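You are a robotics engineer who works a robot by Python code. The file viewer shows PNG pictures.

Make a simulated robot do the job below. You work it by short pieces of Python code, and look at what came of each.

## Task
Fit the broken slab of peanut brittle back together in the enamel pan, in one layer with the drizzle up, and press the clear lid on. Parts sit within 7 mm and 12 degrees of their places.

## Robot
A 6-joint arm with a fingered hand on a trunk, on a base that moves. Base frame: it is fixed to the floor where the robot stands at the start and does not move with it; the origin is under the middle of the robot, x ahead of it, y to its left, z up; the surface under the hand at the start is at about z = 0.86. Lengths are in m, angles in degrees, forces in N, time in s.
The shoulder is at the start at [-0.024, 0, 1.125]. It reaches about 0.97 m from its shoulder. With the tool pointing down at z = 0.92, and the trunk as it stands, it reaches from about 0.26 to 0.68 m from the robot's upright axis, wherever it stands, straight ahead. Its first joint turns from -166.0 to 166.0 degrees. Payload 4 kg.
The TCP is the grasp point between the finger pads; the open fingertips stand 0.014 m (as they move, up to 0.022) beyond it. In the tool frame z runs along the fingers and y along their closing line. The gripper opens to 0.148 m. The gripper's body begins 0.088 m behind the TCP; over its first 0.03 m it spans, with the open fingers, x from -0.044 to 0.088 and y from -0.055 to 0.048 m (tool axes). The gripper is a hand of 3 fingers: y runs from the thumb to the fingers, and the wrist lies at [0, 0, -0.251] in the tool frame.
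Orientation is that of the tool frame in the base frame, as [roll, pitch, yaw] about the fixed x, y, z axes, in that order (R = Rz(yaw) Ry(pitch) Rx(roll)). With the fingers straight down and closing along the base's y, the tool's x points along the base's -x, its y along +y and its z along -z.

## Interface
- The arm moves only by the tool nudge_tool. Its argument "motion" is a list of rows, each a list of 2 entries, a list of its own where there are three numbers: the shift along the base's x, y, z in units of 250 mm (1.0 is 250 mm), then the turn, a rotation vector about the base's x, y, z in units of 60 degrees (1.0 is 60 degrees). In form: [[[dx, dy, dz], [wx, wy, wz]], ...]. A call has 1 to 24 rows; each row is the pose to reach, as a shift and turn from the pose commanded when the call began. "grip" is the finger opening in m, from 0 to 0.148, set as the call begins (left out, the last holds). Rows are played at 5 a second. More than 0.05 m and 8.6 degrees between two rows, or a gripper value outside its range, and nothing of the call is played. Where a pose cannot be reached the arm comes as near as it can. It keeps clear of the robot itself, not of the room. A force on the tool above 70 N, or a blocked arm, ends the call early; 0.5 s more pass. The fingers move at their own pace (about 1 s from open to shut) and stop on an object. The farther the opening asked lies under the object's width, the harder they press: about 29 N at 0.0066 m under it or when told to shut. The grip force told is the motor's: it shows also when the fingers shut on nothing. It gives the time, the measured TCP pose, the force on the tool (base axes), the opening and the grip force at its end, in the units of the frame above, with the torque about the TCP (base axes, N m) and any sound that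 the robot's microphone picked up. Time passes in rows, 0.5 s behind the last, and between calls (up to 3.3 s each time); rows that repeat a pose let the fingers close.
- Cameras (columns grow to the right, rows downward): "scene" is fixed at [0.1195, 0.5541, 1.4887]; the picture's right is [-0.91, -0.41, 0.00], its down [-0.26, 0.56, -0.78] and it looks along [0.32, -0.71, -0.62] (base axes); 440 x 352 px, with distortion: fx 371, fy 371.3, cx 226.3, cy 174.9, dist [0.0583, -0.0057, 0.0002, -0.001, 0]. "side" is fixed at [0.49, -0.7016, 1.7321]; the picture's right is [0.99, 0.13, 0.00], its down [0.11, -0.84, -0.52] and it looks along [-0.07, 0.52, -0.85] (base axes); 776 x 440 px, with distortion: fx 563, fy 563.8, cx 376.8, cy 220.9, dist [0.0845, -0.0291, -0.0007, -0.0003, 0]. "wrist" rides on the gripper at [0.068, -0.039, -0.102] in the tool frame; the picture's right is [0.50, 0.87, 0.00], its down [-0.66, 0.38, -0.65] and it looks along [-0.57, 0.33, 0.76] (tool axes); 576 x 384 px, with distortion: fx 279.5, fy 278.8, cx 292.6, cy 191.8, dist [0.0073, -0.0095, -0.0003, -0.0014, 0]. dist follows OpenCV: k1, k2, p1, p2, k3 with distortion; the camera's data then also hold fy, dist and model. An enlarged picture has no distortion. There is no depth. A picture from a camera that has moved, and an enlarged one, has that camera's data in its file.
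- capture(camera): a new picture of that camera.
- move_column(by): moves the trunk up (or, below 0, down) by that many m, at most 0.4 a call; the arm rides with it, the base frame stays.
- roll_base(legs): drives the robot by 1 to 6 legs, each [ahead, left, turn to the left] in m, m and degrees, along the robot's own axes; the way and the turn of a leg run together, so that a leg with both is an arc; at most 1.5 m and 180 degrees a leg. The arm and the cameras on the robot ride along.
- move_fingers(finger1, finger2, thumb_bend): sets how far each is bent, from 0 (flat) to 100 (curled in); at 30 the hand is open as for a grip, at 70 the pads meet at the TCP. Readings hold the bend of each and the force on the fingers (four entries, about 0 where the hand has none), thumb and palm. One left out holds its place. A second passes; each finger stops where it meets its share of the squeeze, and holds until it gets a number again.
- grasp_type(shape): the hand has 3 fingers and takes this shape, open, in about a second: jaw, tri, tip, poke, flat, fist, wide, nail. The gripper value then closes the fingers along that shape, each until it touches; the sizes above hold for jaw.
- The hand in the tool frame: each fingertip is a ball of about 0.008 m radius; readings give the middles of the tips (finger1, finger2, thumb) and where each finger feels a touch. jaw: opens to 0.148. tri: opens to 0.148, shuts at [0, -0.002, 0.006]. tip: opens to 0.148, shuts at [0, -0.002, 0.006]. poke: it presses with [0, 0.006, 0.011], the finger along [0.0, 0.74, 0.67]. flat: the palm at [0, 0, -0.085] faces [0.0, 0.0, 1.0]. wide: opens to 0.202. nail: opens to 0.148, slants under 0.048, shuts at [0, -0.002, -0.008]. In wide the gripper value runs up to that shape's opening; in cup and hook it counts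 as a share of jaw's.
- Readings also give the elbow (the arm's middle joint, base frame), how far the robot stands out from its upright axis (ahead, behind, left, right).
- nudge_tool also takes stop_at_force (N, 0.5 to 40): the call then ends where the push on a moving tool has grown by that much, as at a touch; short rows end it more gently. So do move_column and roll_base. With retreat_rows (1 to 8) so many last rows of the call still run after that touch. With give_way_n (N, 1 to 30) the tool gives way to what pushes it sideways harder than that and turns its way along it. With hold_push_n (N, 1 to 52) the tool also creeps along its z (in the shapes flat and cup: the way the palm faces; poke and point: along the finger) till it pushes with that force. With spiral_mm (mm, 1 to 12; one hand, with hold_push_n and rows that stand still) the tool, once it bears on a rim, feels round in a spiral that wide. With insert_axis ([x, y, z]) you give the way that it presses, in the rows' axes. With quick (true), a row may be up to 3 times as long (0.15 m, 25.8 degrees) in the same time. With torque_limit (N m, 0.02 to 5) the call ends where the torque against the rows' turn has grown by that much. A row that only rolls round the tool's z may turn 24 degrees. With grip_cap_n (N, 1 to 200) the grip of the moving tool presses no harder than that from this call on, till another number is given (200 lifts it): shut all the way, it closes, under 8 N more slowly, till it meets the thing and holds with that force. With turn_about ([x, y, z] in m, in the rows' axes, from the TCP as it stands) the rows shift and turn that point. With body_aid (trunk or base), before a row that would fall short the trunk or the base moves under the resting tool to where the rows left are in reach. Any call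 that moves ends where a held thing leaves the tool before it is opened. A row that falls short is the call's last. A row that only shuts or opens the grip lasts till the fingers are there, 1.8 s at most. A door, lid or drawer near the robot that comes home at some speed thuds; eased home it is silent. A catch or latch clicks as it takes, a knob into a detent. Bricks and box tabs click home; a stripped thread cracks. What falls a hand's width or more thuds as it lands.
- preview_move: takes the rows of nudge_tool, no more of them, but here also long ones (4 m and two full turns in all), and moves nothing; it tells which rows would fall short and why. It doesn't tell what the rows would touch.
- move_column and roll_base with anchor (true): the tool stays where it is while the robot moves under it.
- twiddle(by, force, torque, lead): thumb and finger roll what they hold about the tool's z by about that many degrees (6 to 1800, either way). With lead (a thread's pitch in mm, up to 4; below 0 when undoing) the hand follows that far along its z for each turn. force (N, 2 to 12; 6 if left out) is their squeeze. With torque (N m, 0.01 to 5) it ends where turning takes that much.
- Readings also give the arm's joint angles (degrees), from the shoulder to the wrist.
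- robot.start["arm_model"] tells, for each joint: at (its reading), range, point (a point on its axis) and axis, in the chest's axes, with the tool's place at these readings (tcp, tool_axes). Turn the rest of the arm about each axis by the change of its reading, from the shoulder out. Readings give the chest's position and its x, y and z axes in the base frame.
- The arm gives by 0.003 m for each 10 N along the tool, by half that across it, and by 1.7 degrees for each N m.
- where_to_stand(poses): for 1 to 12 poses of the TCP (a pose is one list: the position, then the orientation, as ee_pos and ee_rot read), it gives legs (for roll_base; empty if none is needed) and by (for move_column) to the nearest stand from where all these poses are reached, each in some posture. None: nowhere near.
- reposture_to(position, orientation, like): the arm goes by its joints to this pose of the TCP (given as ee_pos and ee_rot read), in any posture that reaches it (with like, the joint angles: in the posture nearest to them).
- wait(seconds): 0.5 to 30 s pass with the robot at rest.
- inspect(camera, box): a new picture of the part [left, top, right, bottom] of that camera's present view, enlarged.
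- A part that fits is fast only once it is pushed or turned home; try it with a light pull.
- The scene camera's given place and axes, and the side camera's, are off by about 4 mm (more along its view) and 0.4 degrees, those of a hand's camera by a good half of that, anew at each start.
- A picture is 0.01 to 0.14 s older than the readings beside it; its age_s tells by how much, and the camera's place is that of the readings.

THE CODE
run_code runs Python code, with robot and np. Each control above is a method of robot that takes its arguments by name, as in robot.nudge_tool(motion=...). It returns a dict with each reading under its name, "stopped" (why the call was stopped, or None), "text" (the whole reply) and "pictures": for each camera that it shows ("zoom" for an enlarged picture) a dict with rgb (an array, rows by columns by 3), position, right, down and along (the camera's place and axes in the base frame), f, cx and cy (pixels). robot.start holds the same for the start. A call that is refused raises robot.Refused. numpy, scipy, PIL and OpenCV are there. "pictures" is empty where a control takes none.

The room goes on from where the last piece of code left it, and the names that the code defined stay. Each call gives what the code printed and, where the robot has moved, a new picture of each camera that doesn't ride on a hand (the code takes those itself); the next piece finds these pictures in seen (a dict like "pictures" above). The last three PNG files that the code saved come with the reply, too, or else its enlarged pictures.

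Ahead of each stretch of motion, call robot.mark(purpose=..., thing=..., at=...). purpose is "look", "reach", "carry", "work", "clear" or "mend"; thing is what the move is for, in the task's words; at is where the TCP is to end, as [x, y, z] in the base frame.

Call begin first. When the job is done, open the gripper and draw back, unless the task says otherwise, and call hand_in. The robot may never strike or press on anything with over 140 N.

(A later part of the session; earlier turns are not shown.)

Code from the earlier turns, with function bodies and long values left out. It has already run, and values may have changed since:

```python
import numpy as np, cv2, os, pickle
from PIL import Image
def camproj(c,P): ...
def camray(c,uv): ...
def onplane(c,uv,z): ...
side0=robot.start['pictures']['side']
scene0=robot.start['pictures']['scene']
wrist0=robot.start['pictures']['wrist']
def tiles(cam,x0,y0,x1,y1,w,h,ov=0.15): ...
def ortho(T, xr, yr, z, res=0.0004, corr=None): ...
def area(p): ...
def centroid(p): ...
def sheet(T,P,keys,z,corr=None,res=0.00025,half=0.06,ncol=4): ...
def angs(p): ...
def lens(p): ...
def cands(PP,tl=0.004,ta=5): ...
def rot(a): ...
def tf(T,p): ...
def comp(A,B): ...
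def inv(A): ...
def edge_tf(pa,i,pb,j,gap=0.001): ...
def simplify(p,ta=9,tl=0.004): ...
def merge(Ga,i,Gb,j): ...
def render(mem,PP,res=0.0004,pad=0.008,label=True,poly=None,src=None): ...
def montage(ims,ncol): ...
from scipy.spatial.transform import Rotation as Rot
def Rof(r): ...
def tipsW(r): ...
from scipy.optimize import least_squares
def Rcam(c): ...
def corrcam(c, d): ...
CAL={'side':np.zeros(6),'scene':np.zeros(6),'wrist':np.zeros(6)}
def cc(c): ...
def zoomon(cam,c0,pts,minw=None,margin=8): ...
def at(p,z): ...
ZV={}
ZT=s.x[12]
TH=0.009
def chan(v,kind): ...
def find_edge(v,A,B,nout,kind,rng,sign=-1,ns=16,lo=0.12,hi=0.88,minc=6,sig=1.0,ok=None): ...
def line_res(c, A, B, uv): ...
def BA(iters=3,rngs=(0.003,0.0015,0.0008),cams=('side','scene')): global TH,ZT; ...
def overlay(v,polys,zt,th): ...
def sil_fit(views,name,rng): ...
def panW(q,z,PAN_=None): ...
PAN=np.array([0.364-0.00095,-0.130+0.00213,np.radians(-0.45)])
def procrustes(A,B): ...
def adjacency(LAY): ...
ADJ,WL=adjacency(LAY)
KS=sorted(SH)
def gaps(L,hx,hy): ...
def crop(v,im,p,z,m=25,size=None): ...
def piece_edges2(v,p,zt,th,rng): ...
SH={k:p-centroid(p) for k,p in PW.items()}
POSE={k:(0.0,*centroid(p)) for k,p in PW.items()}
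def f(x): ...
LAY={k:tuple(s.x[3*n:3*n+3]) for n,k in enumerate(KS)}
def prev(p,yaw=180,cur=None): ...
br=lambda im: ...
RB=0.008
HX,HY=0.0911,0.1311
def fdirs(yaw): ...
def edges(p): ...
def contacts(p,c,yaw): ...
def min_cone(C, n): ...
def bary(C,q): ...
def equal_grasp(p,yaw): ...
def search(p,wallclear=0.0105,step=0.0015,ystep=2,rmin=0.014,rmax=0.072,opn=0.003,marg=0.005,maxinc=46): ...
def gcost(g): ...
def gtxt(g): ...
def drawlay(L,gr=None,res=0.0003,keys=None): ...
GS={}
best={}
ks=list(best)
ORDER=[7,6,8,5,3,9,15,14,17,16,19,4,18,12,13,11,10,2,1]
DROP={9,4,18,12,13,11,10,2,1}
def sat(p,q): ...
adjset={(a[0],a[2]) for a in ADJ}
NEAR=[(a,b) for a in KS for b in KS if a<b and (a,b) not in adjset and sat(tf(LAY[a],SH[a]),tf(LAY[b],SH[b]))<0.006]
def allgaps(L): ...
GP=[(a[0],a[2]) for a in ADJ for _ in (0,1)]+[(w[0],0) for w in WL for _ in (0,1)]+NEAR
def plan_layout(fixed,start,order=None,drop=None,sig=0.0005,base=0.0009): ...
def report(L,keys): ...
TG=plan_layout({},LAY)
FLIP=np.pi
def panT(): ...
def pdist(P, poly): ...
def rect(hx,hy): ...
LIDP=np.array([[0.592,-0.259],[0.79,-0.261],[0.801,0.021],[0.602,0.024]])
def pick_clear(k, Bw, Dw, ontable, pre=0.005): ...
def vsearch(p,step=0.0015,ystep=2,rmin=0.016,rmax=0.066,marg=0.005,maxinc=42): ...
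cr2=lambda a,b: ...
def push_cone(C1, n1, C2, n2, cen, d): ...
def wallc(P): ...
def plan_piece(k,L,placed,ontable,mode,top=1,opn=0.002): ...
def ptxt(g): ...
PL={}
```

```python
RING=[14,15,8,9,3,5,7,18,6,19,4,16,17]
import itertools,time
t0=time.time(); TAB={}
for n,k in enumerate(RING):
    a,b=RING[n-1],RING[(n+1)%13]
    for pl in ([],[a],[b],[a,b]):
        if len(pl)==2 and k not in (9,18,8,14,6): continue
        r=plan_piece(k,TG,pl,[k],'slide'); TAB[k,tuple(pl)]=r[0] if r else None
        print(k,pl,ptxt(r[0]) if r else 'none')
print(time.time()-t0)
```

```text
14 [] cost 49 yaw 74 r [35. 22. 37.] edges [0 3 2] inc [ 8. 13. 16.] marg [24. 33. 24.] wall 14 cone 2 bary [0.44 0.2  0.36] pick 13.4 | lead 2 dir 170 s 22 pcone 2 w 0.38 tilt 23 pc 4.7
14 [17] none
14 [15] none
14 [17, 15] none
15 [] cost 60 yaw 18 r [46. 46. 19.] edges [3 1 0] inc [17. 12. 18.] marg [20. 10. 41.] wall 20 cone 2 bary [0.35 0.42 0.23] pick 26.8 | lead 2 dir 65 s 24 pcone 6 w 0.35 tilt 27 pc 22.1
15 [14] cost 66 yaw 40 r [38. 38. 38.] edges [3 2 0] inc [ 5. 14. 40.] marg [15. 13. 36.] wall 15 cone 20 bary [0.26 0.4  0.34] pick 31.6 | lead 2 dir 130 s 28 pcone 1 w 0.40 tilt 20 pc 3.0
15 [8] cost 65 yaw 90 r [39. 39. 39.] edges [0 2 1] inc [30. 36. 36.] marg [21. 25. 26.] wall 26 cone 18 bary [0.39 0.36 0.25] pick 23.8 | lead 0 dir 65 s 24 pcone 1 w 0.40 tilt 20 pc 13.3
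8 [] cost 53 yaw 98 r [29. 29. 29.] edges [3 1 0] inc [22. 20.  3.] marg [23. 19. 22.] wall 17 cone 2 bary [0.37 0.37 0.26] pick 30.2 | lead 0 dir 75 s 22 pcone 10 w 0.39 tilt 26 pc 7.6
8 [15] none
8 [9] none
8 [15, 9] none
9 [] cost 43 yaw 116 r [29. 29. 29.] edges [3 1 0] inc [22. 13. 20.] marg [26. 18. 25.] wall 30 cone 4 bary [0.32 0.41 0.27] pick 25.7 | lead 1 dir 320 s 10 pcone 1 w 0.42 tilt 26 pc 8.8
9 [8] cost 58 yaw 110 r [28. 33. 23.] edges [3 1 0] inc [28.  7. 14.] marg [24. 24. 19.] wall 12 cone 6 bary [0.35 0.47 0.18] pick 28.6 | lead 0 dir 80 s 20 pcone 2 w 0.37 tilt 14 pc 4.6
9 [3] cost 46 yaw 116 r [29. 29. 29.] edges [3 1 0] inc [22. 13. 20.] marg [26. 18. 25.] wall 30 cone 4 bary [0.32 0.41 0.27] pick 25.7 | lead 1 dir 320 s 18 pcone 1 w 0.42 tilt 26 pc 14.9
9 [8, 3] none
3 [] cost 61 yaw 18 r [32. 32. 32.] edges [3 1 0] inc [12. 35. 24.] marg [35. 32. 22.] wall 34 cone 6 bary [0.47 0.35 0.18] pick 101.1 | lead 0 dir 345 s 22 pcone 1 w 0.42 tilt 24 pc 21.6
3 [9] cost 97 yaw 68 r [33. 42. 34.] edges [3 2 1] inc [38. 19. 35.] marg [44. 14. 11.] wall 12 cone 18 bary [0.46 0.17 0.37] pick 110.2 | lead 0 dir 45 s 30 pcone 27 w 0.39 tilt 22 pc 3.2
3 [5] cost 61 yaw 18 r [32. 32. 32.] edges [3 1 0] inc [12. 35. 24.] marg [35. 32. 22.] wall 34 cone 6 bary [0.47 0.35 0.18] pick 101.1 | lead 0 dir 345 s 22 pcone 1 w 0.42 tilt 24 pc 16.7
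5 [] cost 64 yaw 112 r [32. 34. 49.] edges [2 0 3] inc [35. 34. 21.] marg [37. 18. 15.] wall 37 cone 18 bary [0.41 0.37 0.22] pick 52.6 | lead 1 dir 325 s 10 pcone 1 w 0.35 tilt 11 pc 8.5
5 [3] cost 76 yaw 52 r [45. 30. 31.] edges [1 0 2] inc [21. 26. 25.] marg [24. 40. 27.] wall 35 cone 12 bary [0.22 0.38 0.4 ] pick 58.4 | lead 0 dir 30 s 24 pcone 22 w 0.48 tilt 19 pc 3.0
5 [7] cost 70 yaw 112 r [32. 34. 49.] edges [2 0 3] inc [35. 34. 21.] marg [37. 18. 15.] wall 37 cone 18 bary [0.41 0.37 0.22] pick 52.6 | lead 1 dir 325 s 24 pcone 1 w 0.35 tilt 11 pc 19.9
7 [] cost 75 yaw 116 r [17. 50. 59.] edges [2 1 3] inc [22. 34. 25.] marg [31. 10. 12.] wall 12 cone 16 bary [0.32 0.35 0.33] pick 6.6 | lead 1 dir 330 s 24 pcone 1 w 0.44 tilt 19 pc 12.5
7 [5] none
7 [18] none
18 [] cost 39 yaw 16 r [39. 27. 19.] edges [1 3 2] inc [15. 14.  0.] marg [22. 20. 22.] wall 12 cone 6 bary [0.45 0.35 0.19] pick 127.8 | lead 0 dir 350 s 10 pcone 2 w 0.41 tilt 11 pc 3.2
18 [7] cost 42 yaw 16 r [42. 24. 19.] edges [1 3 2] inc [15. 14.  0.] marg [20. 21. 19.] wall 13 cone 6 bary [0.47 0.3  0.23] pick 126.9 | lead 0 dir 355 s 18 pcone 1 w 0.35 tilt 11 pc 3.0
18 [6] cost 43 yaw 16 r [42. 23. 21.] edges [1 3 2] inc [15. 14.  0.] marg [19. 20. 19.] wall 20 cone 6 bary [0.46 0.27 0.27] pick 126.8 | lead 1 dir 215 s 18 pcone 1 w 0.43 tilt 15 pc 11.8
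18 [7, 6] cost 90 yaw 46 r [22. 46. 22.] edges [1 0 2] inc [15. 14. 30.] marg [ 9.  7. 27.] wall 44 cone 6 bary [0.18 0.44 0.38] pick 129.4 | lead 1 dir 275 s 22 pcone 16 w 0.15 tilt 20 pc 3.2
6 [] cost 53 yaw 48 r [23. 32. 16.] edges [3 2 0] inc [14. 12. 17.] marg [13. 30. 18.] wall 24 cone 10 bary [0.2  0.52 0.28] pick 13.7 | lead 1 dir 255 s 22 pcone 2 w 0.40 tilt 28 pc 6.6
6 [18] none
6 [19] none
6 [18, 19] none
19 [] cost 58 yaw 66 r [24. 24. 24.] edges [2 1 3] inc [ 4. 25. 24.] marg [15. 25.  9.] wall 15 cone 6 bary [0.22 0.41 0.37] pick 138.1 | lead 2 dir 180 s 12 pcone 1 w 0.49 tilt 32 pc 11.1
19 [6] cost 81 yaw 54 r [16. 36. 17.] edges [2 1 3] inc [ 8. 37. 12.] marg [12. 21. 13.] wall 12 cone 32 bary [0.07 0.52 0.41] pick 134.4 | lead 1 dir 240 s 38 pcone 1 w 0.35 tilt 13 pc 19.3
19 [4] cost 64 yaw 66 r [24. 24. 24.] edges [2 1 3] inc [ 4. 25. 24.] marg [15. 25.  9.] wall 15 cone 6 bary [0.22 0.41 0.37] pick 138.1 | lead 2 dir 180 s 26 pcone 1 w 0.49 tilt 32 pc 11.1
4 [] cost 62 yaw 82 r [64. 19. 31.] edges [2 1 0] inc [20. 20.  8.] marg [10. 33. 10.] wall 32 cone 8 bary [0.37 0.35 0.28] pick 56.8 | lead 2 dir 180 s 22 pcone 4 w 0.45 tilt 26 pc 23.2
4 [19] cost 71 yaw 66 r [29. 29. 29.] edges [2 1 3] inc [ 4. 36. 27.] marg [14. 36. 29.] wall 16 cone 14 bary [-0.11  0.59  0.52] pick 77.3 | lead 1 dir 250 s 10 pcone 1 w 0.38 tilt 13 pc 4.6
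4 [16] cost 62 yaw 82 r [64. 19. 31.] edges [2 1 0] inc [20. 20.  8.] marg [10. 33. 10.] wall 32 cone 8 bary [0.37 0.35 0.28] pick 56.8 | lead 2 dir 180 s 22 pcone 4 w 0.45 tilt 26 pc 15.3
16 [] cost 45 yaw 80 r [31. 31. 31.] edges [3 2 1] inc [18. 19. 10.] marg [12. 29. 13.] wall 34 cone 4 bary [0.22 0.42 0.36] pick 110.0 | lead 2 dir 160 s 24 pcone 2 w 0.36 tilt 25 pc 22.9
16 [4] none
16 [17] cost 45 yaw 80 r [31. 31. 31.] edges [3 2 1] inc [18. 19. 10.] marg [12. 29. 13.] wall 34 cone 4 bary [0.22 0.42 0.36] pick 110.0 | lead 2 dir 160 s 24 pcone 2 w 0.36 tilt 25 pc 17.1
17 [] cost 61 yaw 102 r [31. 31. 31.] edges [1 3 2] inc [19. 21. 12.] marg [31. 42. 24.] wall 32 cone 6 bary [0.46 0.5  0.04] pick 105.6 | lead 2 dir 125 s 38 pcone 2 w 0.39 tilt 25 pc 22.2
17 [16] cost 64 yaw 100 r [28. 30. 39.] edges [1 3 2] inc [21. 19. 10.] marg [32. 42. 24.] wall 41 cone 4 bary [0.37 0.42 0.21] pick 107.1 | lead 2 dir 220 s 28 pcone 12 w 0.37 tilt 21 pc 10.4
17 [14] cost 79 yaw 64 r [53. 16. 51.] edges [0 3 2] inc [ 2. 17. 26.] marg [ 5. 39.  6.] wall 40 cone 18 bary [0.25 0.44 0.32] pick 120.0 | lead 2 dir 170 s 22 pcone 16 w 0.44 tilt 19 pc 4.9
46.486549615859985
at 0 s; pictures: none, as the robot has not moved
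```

```python
lib=r'''
import numpy as np
LOG=[]; FS=[]
def Rd(yaw): return Rot.from_euler('xyz',[180,0,yaw],degrees=True)
def take(r):
    global CUR
    CUR=r; LOG.append({k:v for k,v in r.items() if k not in ('pictures','text')})
    t=np.array(r['fingertips']); 
    for i in range(3): FS.append((r['bend'][i],np.hypot(t[i,0],t[i,1]),t[i,2],r['finger forces'][i if i<2 else 4]))
    return r
def pos(): return np.array(CUR['ee_pos'],float)
def ori(): return Rot.from_euler('xyz',CUR['ee_rot'],degrees=True)
def yaw_of(R):
    m=R.as_matrix(); return np.degrees(np.arctan2(m[1,0]+m[0,1],m[0,0]-m[1,1]))
def tilt_of(R): return (R*Rd(yaw_of(R)).inv()).as_rotvec(degrees=True)
def mkR(yaw,tilt=(0,0,0)): return Rot.from_rotvec(np.array(tilt,float),degrees=True)*Rd(yaw)
def azim(p):
    b=CUR['robot x, y, heading']; return np.degrees(np.arctan2(p[1]-b[1],p[0]-b[0]+0.024))
def unwrap_yaw(yaw,p):
    a=azim(p); return (yaw-a+90)%360-90+a
def rows_of(poses,p0=None,R0=None):
    p0=pos() if p0 is None else p0; R0=ori() if R0 is None else R0
    return [[[float(x) for x in (np.array(p)-p0)/0.25],[float(x) for x in (R*R0.inv()).as_rotvec(degrees=True)/60]] for p,R in poses]
def show(r,tag=''):
    t=np.array(r['fingertips'])
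    print(tag,'t',r['time'],'pos',r['ee_pos'],'rot',r['ee_rot'],'F',r['force'],'w',r['width'],'gf',r['grasp_force'],'bend',r['bend'],'r',np.round(np.hypot(t[:,0],t[:,1])*1000,1),'z',np.round(t[:,2]*1000,1),'ff',r['finger forces'],'j7',r['joint angles'][6],'STOP '+str(r['stopped']) if r['stopped'] else '',*[f'{k}: {v}' for k,v in r.items() if 'sound' in k or 'heard' in k])
def play(poses,tag='',**kw):
    r=take(robot.nudge_tool(motion=rows_of(poses),**kw)); show(r,tag)
    e=pos()-poses[-1][0]; er=(ori()*poses[-1][1].inv()).as_rotvec(degrees=True)
    print('   rows',len(poses),'err mm',np.round(e*1000,1),'deg',np.round(er,2)); return r
def trap(u,a):
    u=np.clip(u,0,1); v=1/(1-a)
    return np.where(u<a,0.5*v*u*u/a,np.where(u>1-a,1-0.5*v*(1-u)**2/a,v*(u-a/2)))
def travel(p1,R1,ztop=None,lead=1.5,tail=1.0,vmax=0.04,wmax=8.3,p0=None,R0=None,nmin=4,zr=0.016):
    """flowing path: rise, cross over, come down"""
    p0=pos() if p0 is None else np.array(p0); R0=ori() if R0 is None else R0; p1=np.array(p1,float)
    y0=unwrap_yaw(yaw_of(R0),p0); y1=unwrap_yaw(yaw_of(R1),p1); t0,t1=tilt_of(R0),tilt_of(R1)
    zt=max(p0[2],p1[2]) if ztop is None else max(ztop,p0[2],p1[2])
    for n in range(nmin,60):
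        t=np.arange(0,n+1.0); m=n-lead-tail
        if m<2: continue
        s=trap((t-lead)/m,min(0.5,2.0/m)); s2=trap((t-lead)/m,min(0.5,1.5/m))
        nu=min(n/2,max(2.5,(zt-p0[2])/zr)); nd=min(n/2 if zt>p0[2]+1e-4 else n,max(2.5,(zt-p1[2])/zr))
        z=p0[2]+(zt-p0[2])*trap(t/nu,0.3)-(zt-p1[2])*trap((t-(n-nd))/nd,0.4)
        P=np.c_[p0[:2]+np.outer(s,p1[:2]-p0[:2]),z]; Rs=[mkR(y0+(y1-y0)*q,t0+(t1-t0)*q) for q in s2]
        dp=np.linalg.norm(np.diff(P,axis=0),axis=1).max(); dr=max(np.degrees((b*a.inv()).magnitude()) for a,b in zip(Rs,Rs[1:]))
        if dp<=vmax and dr<=wmax: return list(zip(P[1:],Rs[1:]))
def line(p1,R1,n,p0=None,R0=None,a=0.35):
    p0=pos() if p0 is None else np.array(p0); R0=ori() if R0 is None else R0; rv=(R1*R0.inv()).as_rotvec()
    return [(p0+(np.array(p1)-p0)*s,Rot.from_rotvec(rv*s)*R0) for s in (trap(np.arange(1,n+1)/n,a) if a else np.arange(1,n+1)/n)]
def pv(poses):
    out=robot.preview_move(motion=rows_of(poses))['text'].split('\n')[0]; return out
def wview():
    v=robot.capture(camera='wrist')['pictures']['wrist']; v['name']='wrist'; v['rd']=CUR; return v
def zv(cam,pts,w0=None,margin=8,minw=None):
    v=zoomon(cam,{'side':side0,'scene':scene0}.get(cam,w0),pts,minw=minw,margin=margin); v['rd']=CUR; return v
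def blank(): Image.fromarray(np.zeros((8,8,3),np.uint8)+np.random.randint(50,dtype=np.uint8)).save('z.png')
'''
open('lib1.py','w').write(lib); exec(lib); CUR=robot.start
g=PL[8]; T=comp(POSE[8],inv(TG[8])); c=tf(T,g['c']); yaw=g['yaw']+240+np.degrees(T[0]); print(c,unwrap_yaw(yaw,c),g['r'])
path=travel([*c,0.925],Rd(yaw),lead=0,tail=0)
print(len(path),pv(path)); print(np.round([p for p,R in path],3)[::2])
```

```text
[0.5008071  0.03305753] 67.01797602364793 [0.02920928 0.02920937 0.02921134]
16 every row is in reach
[[ 0.255 -0.233  1.119]
 [ 0.286 -0.199  1.119]
 [ 0.322 -0.16   1.115]
 [ 0.358 -0.122  1.092]
 [ 0.394 -0.083  1.047]
 [ 0.429 -0.044  0.994]
 [ 0.465 -0.006  0.95 ]
 [ 0.496  0.028  0.928]]
at 0 s; pictures: scene, side
```

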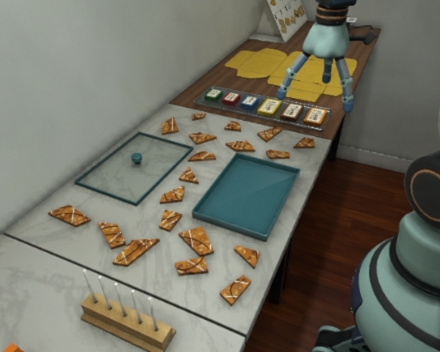

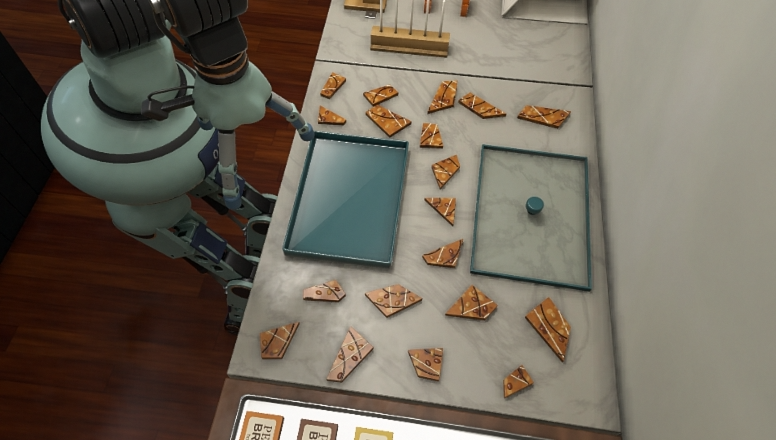

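```python
robot.mark(purpose='reach',thing='corner piece of brittle (8)',at=[float(c[0]),float(c[1]),0.882])
def grab_wrist(keys):
    w=wview(); out=[]
    for k in keys:
        p=tf(POSE[k],SH[k]); pts=np.vstack([at(p,ZT),at(p,ZT-0.009)])
        d=(pts-w['position'])@w['along']
        if d.min()<0.05: continue
        uv=camproj(cc(w),pts)
        if uv.min()>3 and uv[:,0].max()<573 and uv[:,1].max()<381: out.append((k,zv('wrist',pts,w)))
    return w,out
WSETS=[]
p_mid=pos()+(np.r_[c,0.925]-pos())*np.array([0.6,0.6,0.5])
r=play(travel(p_mid,Rd(180-113*0.6),lead=0,tail=0),'mid',grip=0.105)
WSETS.append(grab_wrist(KS))
r=play(travel([*c,0.925],Rd(yaw),lead=0,tail=0),'hover',grip=0.072)
WSETS.append(grab_wrist(KS))
print([[k for k,v in s[1]] for s in WSETS])
Image.fromarray(montage([overlay(s[0],[tf(POSE[k],SH[k]) for k,v in s[1]],ZT,0) for s in WSETS],2)).save('a.png')
```

```text
mid t 2.4 pos [0.4025, -0.0771, 1.0235] rot [-179.9, -0.2, 112.4] F [-0.4, -0.5, 0.1] w 0.1048 gf 0.1 bend [42.0, 42.0, 43.0] r [59.5 60.6 61. ] z [6.  5.9 6.2] ff [0.1, 0.0, 0.0, 0.0, 0.1, 0.0] j7 -34.4 
   rows 10 err mm [ 1.7 -1.9  1.6] deg [0.15 0.17 0.2 ]
hover t 4.3 pos [0.4956, 0.0355, 0.9242] rot [179.9, 0.2, 67.0] F [-0.1, -0.3, -0.3] w 0.0718 gf 0.2 bend [51.0, 51.0, 50.0] r [43.7 43.5 44.3] z [6.3 6.1 6. ] ff [0.0, 0.0, 0.0, 0.0, 0.1, 0.1] j7 28.0 
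   rows 7 err mm [-5.2  2.4 -0.8] deg [-0.22 -0.01 -0.02]
[[8, 9, 10, 11, 12, 13, 14, 15, 17, 18, 19], [8, 9, 10, 11, 12, 13, 14, 15, 16, 17, 18, 19]]
at 4 s; pictures: scene, side, a.png
```

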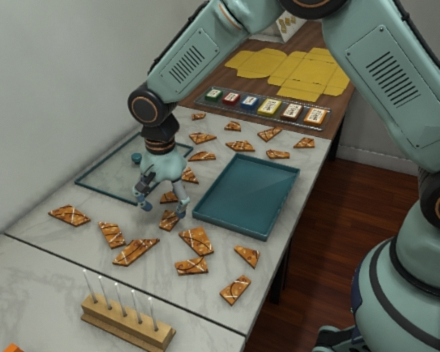

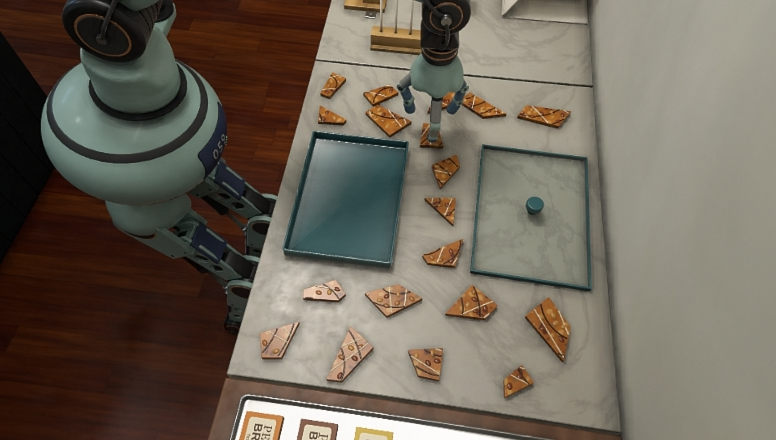

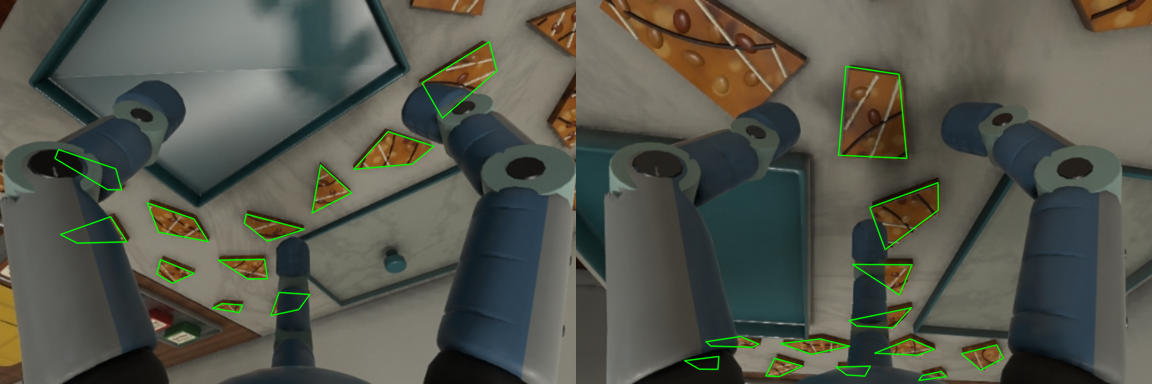

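```python
for l in LOG: print({k:l[k] for k in ('time','ee_pos','robot x, y, heading','chest position','trunk travel left (down, up)','joint angles','stands out')})
r=robot.capture(camera='wrist'); print(r.keys(), r['text']); v=r['pictures']['wrist']; print(v['position'],v['age_s'],WSETS[1][0]['position'],WSETS[1][0]['age_s'],[x[1]['position'] for x in WSETS[1][1][:3]])
print(robot.preview_move(motion=[[[0,0,0],[0,0,0]]])['text']); print(tipsW(CUR))
def mount(v,rd):
    R=Rof(rd); return np.round((v['position']-np.array(rd['ee_pos']))@R,4),np.round(Rcam(v)@R,4)
print(mount(wrist0,robot.start)); print(mount(WSETS[0][0],LOG[0])); print(mount(WSETS[1][0],LOG[1])); print(mount(v,LOG[1]))
```

```text
{'time': 2.4, 'ee_pos': [0.4025, -0.0771, 1.0235], 'robot x, y, heading': [0.0007, 0.001, 0.1], 'chest position': [-0.0538, -0.0003, 1.1296], 'trunk travel left (down, up)': [-0.275, 0.042], 'joint angles': [10.8, 9.8, 0.0, 113.5, 2.0, 49.4, -34.4], 'stands out': [0.472, 0.278, 0.353, 0.26]}
{'time': 4.3, 'ee_pos': [0.4956, 0.0355, 0.9242], 'robot x, y, heading': [0.0007, 0.001, 0.1], 'chest position': [-0.0539, -0.0003, 1.1296], 'trunk travel left (down, up)': [-0.275, 0.042], 'joint angles': [-4.2, 29.8, 0.0, 99.4, -1.2, 43.3, 28.0], 'stands out': [0.563, 0.278, 0.353, 0.26]}
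dict_keys(['stopped', 'text', 'taken', 'pictures']) taken
[0.4884 0.1144 1.0254] 0.041 [0.4884 0.1144 1.0254] 0.041 [array([0.4884, 0.1144, 1.0254]), array([0.4884, 0.1144, 1.0254]), array([0.4884, 0.1144, 1.0254])]
every row is in reach
fingertips at the last pose, as now bent (base frame): [[0.534, 0.061, 0.918], [0.504, -0.009, 0.918], [0.458, 0.052, 0.918]]
[[ 0.53047718  0.06184458  0.9178058 ]
 [ 0.50084598 -0.00770531  0.91826952]
 [ 0.45494027  0.05306189  0.91812168]]
(array([ 0.0674, -0.0389, -0.1033]), array([[ 4.990e-01,  8.666e-01,  2.000e-04],
       [-6.564e-01,  3.781e-01, -6.528e-01],
       [-5.658e-01,  3.256e-01,  7.576e-01]]))
(array([ 0.0685, -0.0388, -0.1017]), array([[ 5.003e-01,  8.658e-01,  7.000e-04],
       [-6.543e-01,  3.786e-01, -6.547e-01],
       [-5.671e-01,  3.271e-01,  7.559e-01]]))
(array([ 0.0695, -0.0373, -0.1015]), array([[ 5.001e-01,  8.660e-01,  5.000e-04],
       [-6.540e-01,  3.781e-01, -6.552e-01],
       [-5.676e-01,  3.274e-01,  7.554e-01]]))
(array([ 0.0695, -0.0373, -0.1015]), array([[ 5.001e-01,  8.660e-01,  5.000e-04],
       [-6.540e-01,  3.781e-01, -6.552e-01],
       [-5.676e-01,  3.274e-01,  7.554e-01]]))
at 4 s; pictures: scene, side
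```

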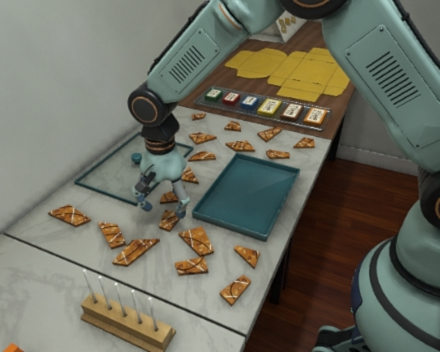

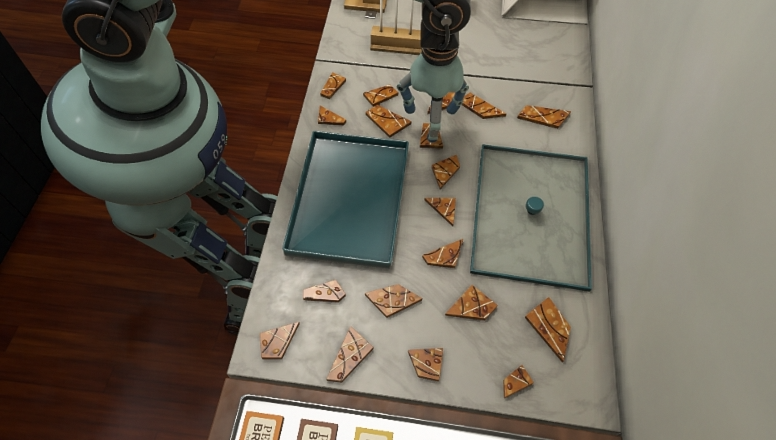

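```python
lib2=r'''
def M4(R,p):
    M=np.eye(4); M[:3,:3]=R.as_matrix() if hasattr(R,'as_matrix') else R; M[:3,3]=p; return M
def Mp(T,z): return M4(Rot.from_rotvec([0,0,T[0]]),[T[1],T[2],z])
def app(M,P): return np.asarray(P)@M[:3,:3].T+M[:3,3]
def planar(M): return (np.arctan2(M[1,0]-M[0,1],M[0,0]+M[1,1]),M[0,3],M[1,3])
def finger_caps(rd):
    if rd is None: return []
    M=M4(Rof(rd),rd['ee_pos']); out=[]
    for t in np.array(rd['fingertips']):
        r=np.hypot(t[0],t[1]); u=np.array([t[0]/r,t[1]/r,0]); zz=np.array([0,0,1.])
        j3=t-0.014*zz+0.002*u; base=0.036*u-0.088*zz
        d=j3-base; L=np.linalg.norm(d); d/=L; l1,l2=0.058,0.036; a=np.clip((l1*l1-l2*l2+L*L)/(2*L),-l1,l1); h=np.sqrt(l1*l1-a*a); nn=u*d[2]-zz*(d@u)
        j2=base+a*d+h*nn
        out+=[(app(M,t),app(M,j3),0.0105),(app(M,j3),app(M,j2),0.0115),(app(M,j2),app(M,base),0.013)]
    out.append((app(M,[0,0,-0.125]),app(M,[0,0,-0.3]),0.05))
    return out
def seg_dist(P,C,a,b):
    d1=C-P; d2=b-a; r=P-a; A=d1@d1; E=d2@d2; F=d2@r; Cc=d1@r; B=d1@d2; den=A*E-B*B
    s=np.clip((B*F-Cc*E)/den,0,1) if den>1e-14 else 0.; t=np.clip((B*s+F)/E,0,1); s=np.clip((B*t-Cc)/A,0,1)
    return np.linalg.norm(P+d1*s-a-d2*t)
def visible_fn(v,occ=(),rim=False):
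    C=cc(v)['position']; caps=finger_caps(v.get('rd'))
    if v['name']=='wrist': caps=caps[:-1]
    def ok(P):
        for a,b,r in caps:
            if seg_dist(P,C,a,b)<r: return False
        d=C-P
        if rim and P[2]<ZRIM:
            ins=lambda X:wallc(tf(inv(panT()),X[:2]))
            if ins(P)>-0.002 and ins(P+d*(ZRIM-0.0005-P[2])/d[2])<0.0004: return False
        for poly,z0,z1 in occ:
            if z1<=P[2]+0.0005: continue
            zs=np.linspace(max(z0,P[2]),z1,4); Q=P[:2]+np.outer((zs-P[2])/d[2],d[:2])
            if pdist(Q,poly).min()<0.0004: return False
        return True
    return ok
def edges3(v,k,M,rng,ok=None,crowd=()):
    """edge observations of piece k at pose M: list of (A,B in piece frame, pixels, weight)"""
    out=[]; c=cc(v); p=SH[k]; e,n,L=edges(p)
    for i in range(len(p)):
        a=np.r_[p[i],0]; b=np.r_[p[(i+1)%len(p)],0]; dz=np.array([0,0,TH]); no=M[:3,:3]@np.r_[n[i],0]
        A,B=app(M,a),app(M,b); vd=c['position']-(A+B)/2; vd/=np.linalg.norm(vd); f=vd@no
        kw=dict(ok=ok,ns=24,lo=0.06,hi=0.94)
        if f<-0.01:
            r=find_edge(v,A,B,no,'R' if i in crowd else 'sil',rng,minc=12,**kw)
            if r: out.append((a,b,r[0],r[1],i))
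        elif f>0.1:
            rr=min(rng,max(0.45*TH*f,0.0004))
            if i not in crowd and f>0.2:
                r=find_edge(v,app(M,a-dz),app(M,b-dz),no,'sil',rr,minc=6,**kw)
                if r: out.append((a-dz,b-dz,r[0],r[1],i))
            r=find_edge(v,A,B,no,'R',rr,minc=10,**kw)
            if r: out.append((a,b,r[0],r[1],i))
    return out
def dM(x,c):
    R=Rot.from_rotvec(x[:3]).as_matrix(); return M4(R,c-R@c+x[3:])
def movecam(c,D):
    o=dict(c); R=Rcam(c)@D[:3,:3].T; o['right'],o['down'],o['along']=R; o['position']=app(D,c['position']); return o
def cc(c):
    o=corrcam(c,CAL[c['name']])
    return movecam(o,c['D']) if 'D' in c else o
def locate(items,rngs=(0.003,0.0012,0.0006),verbose=True):
    """items: [(k,M,view)] all from one hand pose. finds the correction D of the hand camera's pose"""
    ctr=np.array(items[0][2]['rd']['ee_pos']); x=np.zeros(6)
    for rng in rngs:
        O=[]
        for k,M,v in items:
            v['D']=dM(x,ctr); O+=[(corrcam(v,CAL['wrist']),app(M,a),app(M,b),u,w) for a,b,u,w,i in edges3(v,k,M,rng,visible_fn(v))]
        def f(d):
            D=dM(d+x,ctr); return np.r_[np.concatenate([line_res(movecam(c,D),A,B,u)*np.sqrt(w) for c,A,B,u,w in O])/0.0001,(d+x)/np.array([0.004]*3+[0.002]*3)]
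        s=least_squares(f,np.zeros(6),x_scale=0.001,loss='soft_l1'); x=x+s.x
    for k,M,v in items: v['D']=dM(x,ctr)
    if verbose: print('locate: n',len(O),'res',np.round(np.median(abs(s.fun[:-6]))*0.1,3),'rot',np.round(np.degrees(x[:3]),2),'shift',np.round(x[3:]*1000,2))
    return dM(x,ctr)
'''
open('lib2.py','w').write(lib2); exec(lib2); ZRIM=0.8828
for k in KS:
    if len(ZV[k])>2: ZV[k][2]['rd']=robot.start
sets=[[(k,Mp(POSE[k],ZT),ZV[k][2]) for k in KS if len(ZV[k])>2]]+[[(k,Mp(POSE[k],ZT),v) for k,v in s[1]] for s in WSETS]
for it,rd in zip(sets,[robot.start]+LOG):
    D=locate(it); v=it[0][2]; cam=movecam(v,D) 
    Rm=np.array([[0.5,0.866,0],[-0.655,0.378,-0.654],[-0.567,0.327,0.756]]); Rt=Rcam(cam).T@Rm; pt=cam['position']-Rt@np.array([0.068,-0.039,-0.102])
    Rt0=Rcam(v).T@Rm; pt0=v['position']-Rt0@np.array([0.068,-0.039,-0.102])
    print('  vision',np.round(pt,4),'cam-read',np.round(pt0,4),'ee',rd['ee_pos'])
    print('  rot vision',np.round(Rot.from_matrix(Rt).as_euler('xyz',degrees=True),2),'cam',np.round(Rot.from_matrix(Rt0).as_euler('xyz',degrees=True),2),rd['ee_rot'])
print(p_mid)
```

```text
locate: n 54 res 0.039 rot [-0.01 -0.   -0.  ] shift [-0.03  0.03  0.04]
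  vision [ 0.2512 -0.2378  1.1199] cam-read [ 0.2512 -0.2378  1.1198] ee [0.2507, -0.2377, 1.1187]
  rot vision [ 1.7997e+02 -1.0000e-01  1.7994e+02] cam [ 1.7996e+02 -1.0000e-01  1.7994e+02] [179.9, 0.0, 180.0]
locate: n 39 res 0.034 rot [ 0.06  0.04 -0.11] shift [-1.01  0.59  0.61]
  vision [ 0.4015 -0.076   1.0239] cam-read [ 0.4025 -0.0766  1.0233] ee [0.4025, -0.0771, 1.0235]
  rot vision [-179.86   -0.23  112.32] cam [-1.7988e+02 -1.6000e-01  1.1243e+02] [-179.9, -0.2, 112.4]
locate: n 39 res 0.047 rot [ 0.09 -0.12 -0.09] shift [-2.2   1.33 -0.07]
  vision [0.4955 0.0374 0.9238] cam-read [0.4977 0.036  0.9238] ee [0.4956, 0.0355, 0.9242]
  rot vision [1.7981e+02 1.4000e-01 6.6920e+01] cam [179.89   0.27  67.02] [179.9, 0.2, 67.0]
[ 0.40076426 -0.07524548  1.02185   ]
at 4 s; pictures: none, as the robot has not moved
```

```python
HE=[]
def camM(c): return M4(Rcam(c).T,c['position'])
def addHE(v): HE.append((camM(v),camM(cc(v)),M4(Rof(v['rd']),v['rd']['ee_pos'])))
for it in sets: addHE(it[0][2])
def x2M(x): return M4(Rot.from_rotvec(x[:3]),x[3:6])
def M2x(M): return np.r_[Rot.from_matrix(M[:3,:3]).as_rotvec(),M[:3,3]]
C0=np.array([0.45,-0.12,0.87])
def solveHE(use=0,sp=0.0005,sr=0.001):
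    XM=np.mean([np.linalg.inv(h[2])@h[0] for h in HE],0); u,s_,vt=np.linalg.svd(XM[:3,:3]); XM[:3,:3]=u@vt
    def f(x):
        W=dM(x[:6],C0); X=x2M(x[6:]); out=[]
        for rep,vis,ee in HE:
            A=(rep if use==0 else ee@XM)@X; B=np.linalg.inv(W)@vis
            out.append(M2x(np.linalg.inv(A@np.linalg.inv(XM))@B@np.linalg.inv(XM))/np.array([sr]*3+[sp]*3))
        return np.r_[np.concatenate(out),x[:6]/np.array([0.0005,0.0005,0.003,0.002,0.002,0.002]),x[6:]/np.array([0.003]*3+[0.002]*3)]
    s=least_squares(f,np.zeros(12),x_scale=0.001)
    r=s.fun[:-12].reshape(-1,6)*np.array([sr*57.3]*3+[sp*1000]*3)
    return s.x,r,XM
for use in (0,1):
    x,r,XM=solveHE(use); print(use,'W',np.round(x[:3]*57.3,2),np.round(x[3:6]*1000,2),'X',np.round(x[6:9]*57.3,2),np.round(x[9:]*1000,2)); print(np.round(r,2))
print(np.round(XM,4))
```

```text
0 W [-0.   -0.02  0.13] [-0.67  1.35 -0.04] X [ 0.06 -0.01 -0.08] [-0.16 -0.85 -0.7 ]
[[ 0.02 -0.06 -0.07  0.09 -0.11  0.11]
 [ 0.04  0.01  0.04  0.01  0.32 -0.41]
 [-0.05  0.05  0.02 -0.04 -0.26  0.3 ]]
1 W [-0.04  0.    0.09] [ 0.56  0.95 -0.02] X [ 0.06  0.04 -0.1 ] [-0.66 -1.55 -1.28]
[[ 0.04  0.01 -0.02 -0.21  0.06 -0.71]
 [ 0.03 -0.02  0.01  0.18 -0.42 -0.  ]
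 [-0.07  0.01  0.    0.11  0.27  0.72]]
[[ 4.998e-01 -6.549e-01 -5.668e-01  6.850e-02]
 [ 8.661e-01  3.783e-01  3.267e-01 -3.830e-02]
 [ 4.000e-04 -6.542e-01  7.563e-01 -1.022e-01]
 [ 0.000e+00  0.000e+00  0.000e+00  1.000e+00]]
at 4 s; pictures: none, as the robot has not moved
```

```python
xHE,_,XM=solveHE(0); XM[:3,3]=[0.0683,-0.0388,-0.1022]
WM=dM(xHE[:6],C0); TC=XM@x2M(xHE[6:])       # TC: true camera in tool
def tcp_vis(v): return camM(cc(v))@np.linalg.inv(TC)
def tcp_rep(v): return WM@camM(v)@np.linalg.inv(XM)
def PR(M): return M[:3,3].copy(),Rot.from_matrix(M[:3,:3])
def ptx(M): p,R=PR(M); return f'{np.round(p*1000,2)} yaw {yaw_of(R):.2f} tilt {np.round(tilt_of(R)[:2],2)}'
EST=tcp_vis(sets[2][0][2]); print(ptx(EST),ptx(tcp_rep(sets[2][0][2])))
def go(poses,tag='',**kw):
    # poses are in the vision frame, measured from EST
    global EST,AIM
    p0,R0=PR(EST); r=take(robot.nudge_tool(motion=rows_of(poses,p0,R0),**kw)); show(r,tag)
    AIM=M4(poses[-1][1],poses[-1][0]); EST=AIM.copy(); return r
def look(keys,Ms=None,rngs=(0.003,0.0012,0.0006),keep=True):
    global EST,W0
    w=wview(); W0=w; it=[]
    w['D']=WM@camM(w)@np.linalg.inv(XM)@TC@np.linalg.inv(camM(corrcam(w,CAL['wrist']))); D0=w['D']
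    for k in keys:
        M=Ms[k] if Ms else PM[k]; pts=app(M,np.vstack([at(SH[k],0),at(SH[k],-TH)]))
        if ((pts-w['position'])@w['along']).min()<0.04 or np.linalg.norm(M[:3,3]-w['position'])>0.42: continue
        uv=camproj(cc(w),pts); ins=(uv.min(1)>3)&(uv[:,0]<573)&(uv[:,1]<381)
        if ins.mean()>=0.7: it.append((k,M,zv('wrist',pts,w)))
    w['D']=locate(it,rngs); E=tcp_vis(w)
    print('look',[i[0] for i in it],'\n  vis',ptx(E),'\n  vis-aim',np.round((E[:3,3]-EST[:3,3])*1000,2),np.round(Rot.from_matrix(E[:3,:3]@EST[:3,:3].T).as_rotvec(degrees=True),2),' vis-rep',np.round((E[:3,3]-tcp_rep(w)[:3,3])*1000,2),' vis-ee',np.round((E[:3,3]-app(WM,pos()))*1000,2))
    if keep: addHE(w)
    EST=E; return w,it
PM={k:Mp(POSE[k],ZT) for k in KS}
p0,R0=PR(EST)
r=go(line([*c,0.884],Rd(yaw),4,p0,R0),'down',grip=0.053)
w,it=look(KS)
ims=[overlay(w,[tf(POSE[k],SH[k]) for k,M,v in it],ZT,0)]
tw=app(EST,np.array(CUR['fingertips']))
for cam in ('side','scene'):
    v=zv(cam,np.vstack([tw+[0,0,0.03],tw-[0,0,0.01]])); im=v['rgb'].copy()
    for t in tw:
        q=camproj(cc(v),t); rr=0.008*v['f']/((t-v['position'])@v['along']); cv2.circle(im,(int(q[0]*16),int(q[1]*16)),int(rr*16),(255,0,0),1,cv2.LINE_AA,4)
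    ims.append(im)
Image.fromarray(montage(ims,2)).save('a.png')
```

```text
[496.2   37.37 923.29] yaw 67.13 tilt [-0.27 -0.11] [496.45  37.3  923.58] yaw 67.15 tilt [-0.3  -0.04]
down t 5.6 pos [0.5047, 0.0313, 0.8829] rot [-179.9, 0.1, 66.6] F [0.0, 0.0, 0.1] w 0.052 gf 0.1 bend [57.0, 57.0, 56.0] r [31.9 32.5 33.3] z [5.3 4.5 5.7] ff [0.0, 0.0, 0.1, 0.0, 0.1, 0.0] j7 27.2 
locate: n 15 res 0.015 rot [ 0.06 -0.04 -0.1 ] shift [-0.64  1.68 -0.51]
look [8, 9, 10, 11] 
  vis [503.84  33.07 883.03] yaw 66.80 tilt [0.03 0.24] 
  vis-aim [ 3.04  0.01 -0.97] [ 0.03  0.24 -0.22]  vis-rep [ 1.28  0.4  -0.75]  vis-ee [0.17 0.29 0.16]
at 6 s; pictures: scene, side, a.png
```

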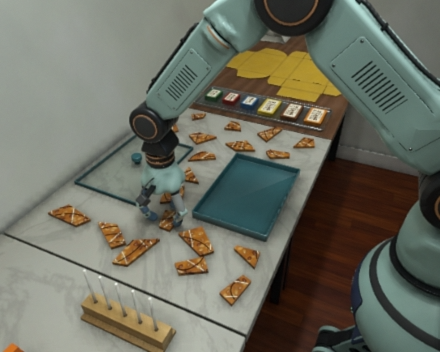

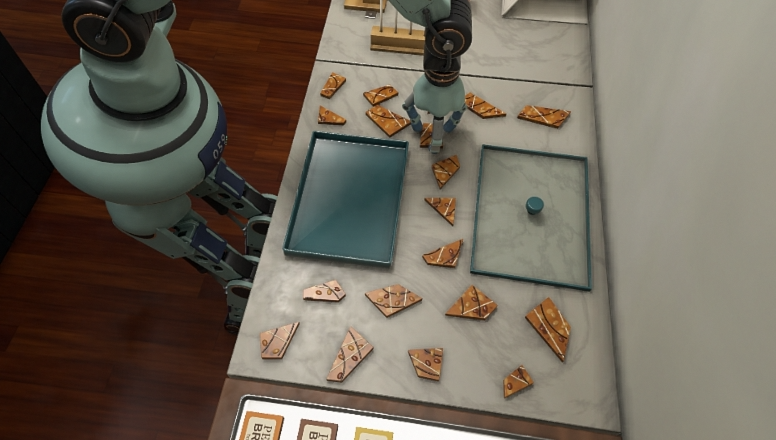

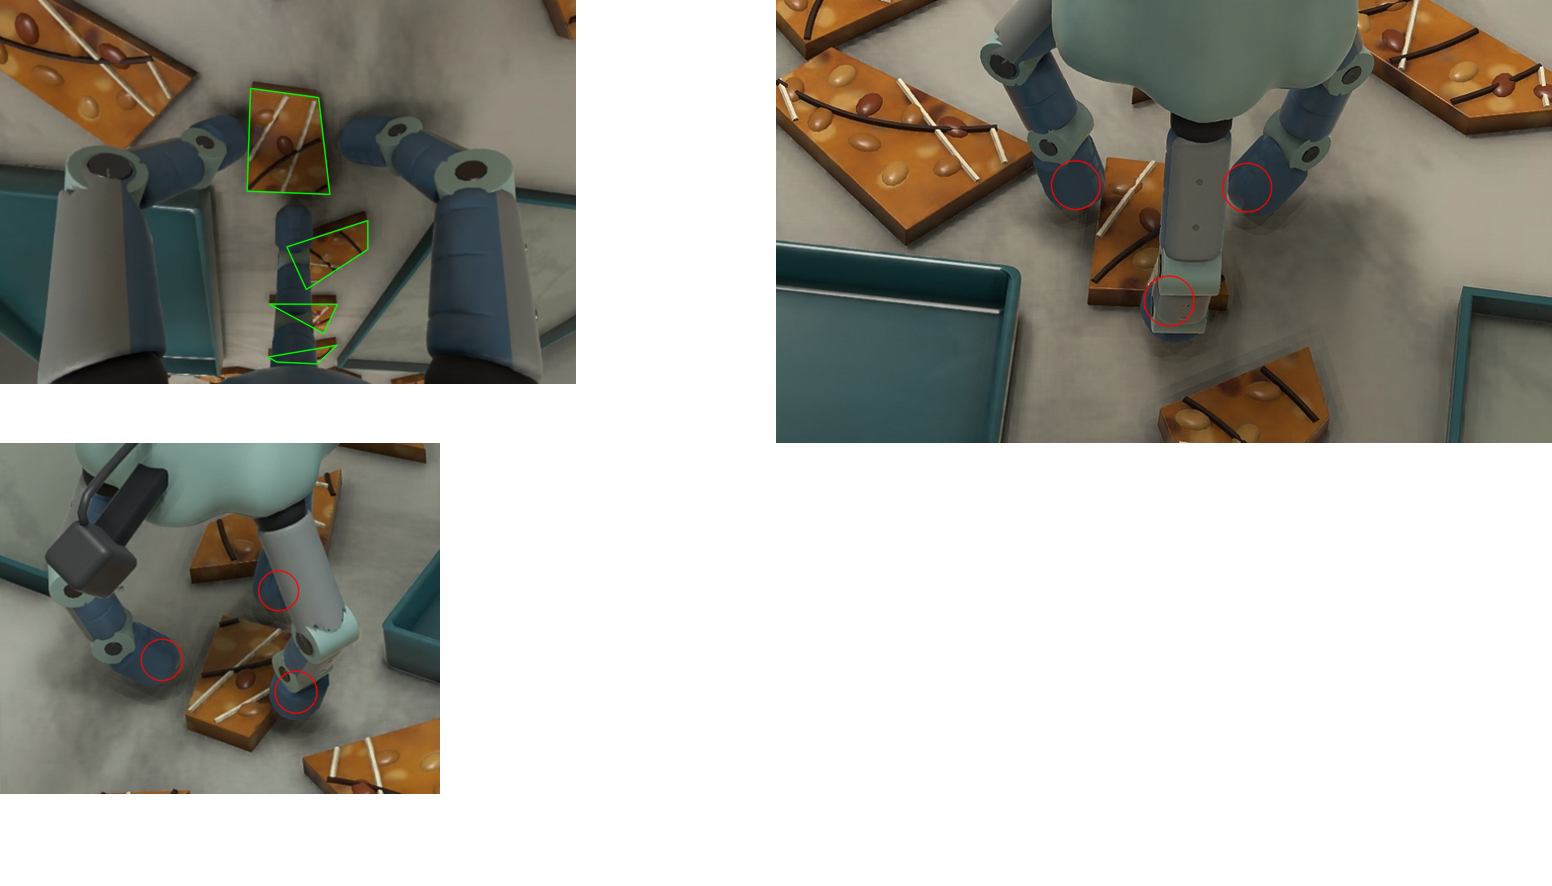

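```python
def toolcam(v):
    o=dict(v); o['position']=TC[:3,3]; o['right'],o['down'],o['along']=TC[:3,:3].T; return o
def blob(v,u):
    im=v['rgb'].astype(float).mean(2); x,y=int(u[0]),int(u[1]); R=30
    x0,y0=max(x-R,0),max(y-R,0); sub=im[y0:y+R,x0:x+R]; ring=np.percentile(sub[y-y0-14:y-y0+14,x-x0-14:x-x0+14],85); dark=np.median(im[y-1:y+2,x-1:x+2])
    n,lab=cv2.connectedComponents((sub<dark+0.35*(ring-dark)).astype(np.uint8)); m=lab==lab[y-y0,x-x0]
    if m.sum()>1200 or lab[y-y0,x-x0]==0: return np.array(u,float)
    yy,xx=np.nonzero(m); return np.array([xx.mean()+x0,yy.mean()+y0])
data=[(wrist0,robot.start,[(87,90),(70,165),(497,93),(523,165)]),(WSETS[0][0],LOG[0],[(141,114),(53,163),(467,108),(537,167)]),(WSETS[1][0],LOG[1],[(179,131),(84,161),(426,119),(495,168)]),(w,LOG[2],[(205,142),(110,165),(396,129),(469,169)])]
for v,rd,pts in data:
    tcam=toolcam(v); out=[]
    for n,u in enumerate(pts):
        u=blob(v,u); ang=np.radians(270 if n<2 else 30); e=np.array([np.cos(ang),np.sin(ang),0]); lat=np.array([-e[1],e[0],0]); 
        if lat@tcam['position']<0: lat=-lat
        d=camray(tcam,u)[0]; t=(0.0095-tcam['position']@lat)/(d@lat); P=tcam['position']+t*d; out.append((round(P@e*1000,1),round(P[2]*1000,1)))
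    t=np.array(rd['fingertips']); print('tips',[(round(np.hypot(*t[i,:2])*1000,1),round(t[i,2]*1000,1)) for i in (2,0)],'thumb j3,j2',[tuple(map(float,o)) for o in out[:2]],'f1',[tuple(map(float,o)) for o in out[2:]])
ims=[]
for box in ([130,90,280,190],[320,90,470,190],[220,170,370,270]):
    v=robot.inspect(camera='wrist',box=box)['pictures']['zoom']; im=np.clip(255*(v['rgb']/255.)**0.6,0,255).astype(np.uint8); tcam=toolcam(v)
    for t in np.array(CUR['fingertips']):
        d=t-tcam['position']; d/=np.linalg.norm(d); a=np.cross(d,[0,0,1]); a/=np.linalg.norm(a); b=np.cross(d,a); ph=np.linspace(0,2*np.pi,60)
        cv2.polylines(im,[np.round(camproj(tcam,t+0.008*(np.outer(np.cos(ph),a)+np.outer(np.sin(ph),b)))).astype(np.int32)],True,(255,0,0),1,cv2.LINE_AA)
    ims.append(im)
Image.fromarray(montage(ims,3)).save('a.png')
print(CUR['fingertips'],CUR['joint angles'],[l['joint angles'] for l in LOG])
```

```text
tips [(np.float64(82.4), np.float64(6.1)), (np.float64(82.0), np.float64(5.8))] thumb j3,j2 [(77.8, -16.9), (66.0, -47.2)] f1 [(77.9, -18.7), (67.1, -49.4)]
tips [(np.float64(61.0), np.float64(6.2)), (np.float64(59.5), np.float64(6.0))] thumb j3,j2 [(61.7, -16.8), (68.3, -48.9)] f1 [(68.1, -17.6), (67.6, -49.9)]
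tips [(np.float64(44.3), np.float64(6.0)), (np.float64(43.7), np.float64(6.3))] thumb j3,j2 [(49.4, -16.7), (64.0, -46.2)] f1 [(57.5, -15.0), (63.4, -47.1)]
tips [(np.float64(33.3), np.float64(5.7)), (np.float64(31.9), np.float64(5.3))] thumb j3,j2 [(40.8, -16.1), (58.9, -43.5)] f1 [(48.0, -13.6), (58.2, -44.6)]
[[0.0278, 0.0157, 0.0053], [-0.0282, 0.0161, 0.0045], [0.0, -0.0333, 0.0057]] [-3.4, 34.8, 0.0, 98.0, -0.6, 39.8, 27.2] [[10.8, 9.8, 0.0, 113.5, 2.0, 49.4, -34.4], [-4.2, 29.8, 0.0, 99.4, -1.2, 43.3, 28.0], [-3.4, 34.8, 0.0, 98.0, -0.6, 39.8, 27.2]]
at 6 s; pictures: a.png
```

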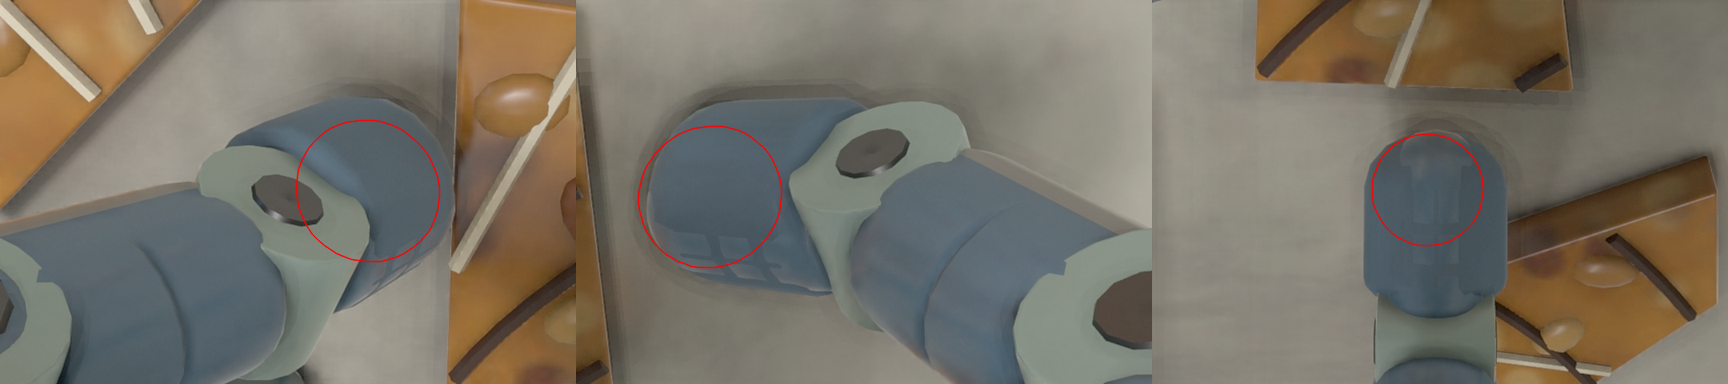

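```python
XM0=np.eye(4); el=np.arctan2(0.7563,0.6542); rr_=np.array([0.5,np.sqrt(3)/2,0]); hh=np.array([-np.sqrt(3)/2,0.5,0]); al=hh*np.cos(el)+np.array([0,0,1])*np.sin(el)
XM0[:3,:3]=np.array([rr_,np.cross(al,rr_),al]).T; XM0[:3,3]=[0.068,-0.03926,-0.102]
def updHE(verbose=True):
    global WM,TC,XM,xHE
    xHE,r,_=solveHE(0,sp=0.0007); XM=XM0; WM=dM(xHE[:6],C0); TC=XM@x2M(xHE[6:])
    if verbose: print('W',np.round(xHE[:3]*57.3,2),np.round(xHE[3:6]*1000,2),'X',np.round(xHE[6:9]*57.3,2),np.round(xHE[9:]*1000,2),'res',np.round(r.std(0),2))
updHE(); EST=tcp_vis(w); print(ptx(EST))
for u,t in zip([(1435-1152,230)],[1]): pass
p0,R0=PR(EST); tgt=np.array([*c,0.8725])
poses=[(np.array([*(p0[:2]+(c-p0[:2])*s),p0[2]+(tgt[2]-p0[2])*q]),Rd(yaw)) for s,q in [(0.6,0.1),(1,0.3),(1,0.5),(1,0.65),(1,0.78),(1,0.9),(1,1)]]
r=go(poses,'touch',stop_at_force=2.5); print(r['text'])
w,it=look([8,9,10,11,7])
```

```text
W [-0.   -0.02  0.1 ] [-0.3   1.18 -0.14] X [ 0.06  0.   -0.1 ] [-0.05 -1.15 -0.84] res [0.03 0.04 0.04 0.33 0.46 0.41]
[504.22  32.82 883.32] yaw 66.77 tilt [0.03 0.26]
touch t 7.7 pos [0.4994, 0.0292, 0.8759] rot [-179.7, 0.0, 66.6] F [0.2, -0.3, -0.2] w 0.0541 gf 0.1 bend [56.0, 56.0, 55.0] r [34.9 35.3 34.7] z [5.8 5.8 5.8] ff [0.1, 0.3, 0.1, 0.0, 0.0, 0.0] j7 27.1 STOP stopped in row 7: the force on the tool changed by as much as was asked; the commanded pose now lies on the row's line, as far along as the tool got
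time: 7.7
ee_pos: [0.4994, 0.0292, 0.8759]
ee_rot: [-179.7, 0.0, 66.6]
force: [0.2, -0.3, -0.2]
moment: [-0.04, -0.02, 0.0]
width: 0.0541
grasp_force: 0.1
shape: jaw
bend: [56.0, 56.0, 55.0]
finger forces: [0.1, 0.3, 0.1, 0.0, 0.0, 0.0]
fingertips: [[0.0304, 0.0172, 0.0058], [-0.0307, 0.0174, 0.0058], [-0.0006, -0.0347, 0.0058]]
joint angles: [-3.3, 35.3, 0.0, 99.0, -0.6, 38.4, 27.1]
elbow: [0.2587, 0.0152, 1.3728]
joints allow a turn about the tool's z of: [140.0, -200.0]
trunk travel left (down, up): [-0.275, 0.042]
robot x, y, heading: [0.0007, 0.001, 0.1]
stands out: [0.563, 0.278, 0.353, 0.26]
chest position: [-0.0539, -0.0003, 1.1296]
chest axes: [[0.9912, 0.0, -0.1322], [0.0, 1.0, 0.0], [0.1322, 0.0, 0.9912]]
stopped in row 7: the force on the tool changed by as much as was asked; the commanded pose now lies on the row's line, as far along as the tool got
locate: n 16 res 0.012 rot [ 0.1   0.03 -0.04] shift [-0.34 -0.09  0.25]
look [8, 9, 10, 11] 
  vis [500.09  31.49 875.04] yaw 66.78 tilt [0.04 0.21] 
  vis-aim [-0.72 -1.57  2.54] [ 0.04  0.21 -0.23]  vis-rep [ 1.03 -1.5   0.2 ]  vis-ee [ 1.26  1.02 -0.73]
at 8 s; pictures: scene, side, 247_zoom.png, 248_zoom.png, 249_zoom.png
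```

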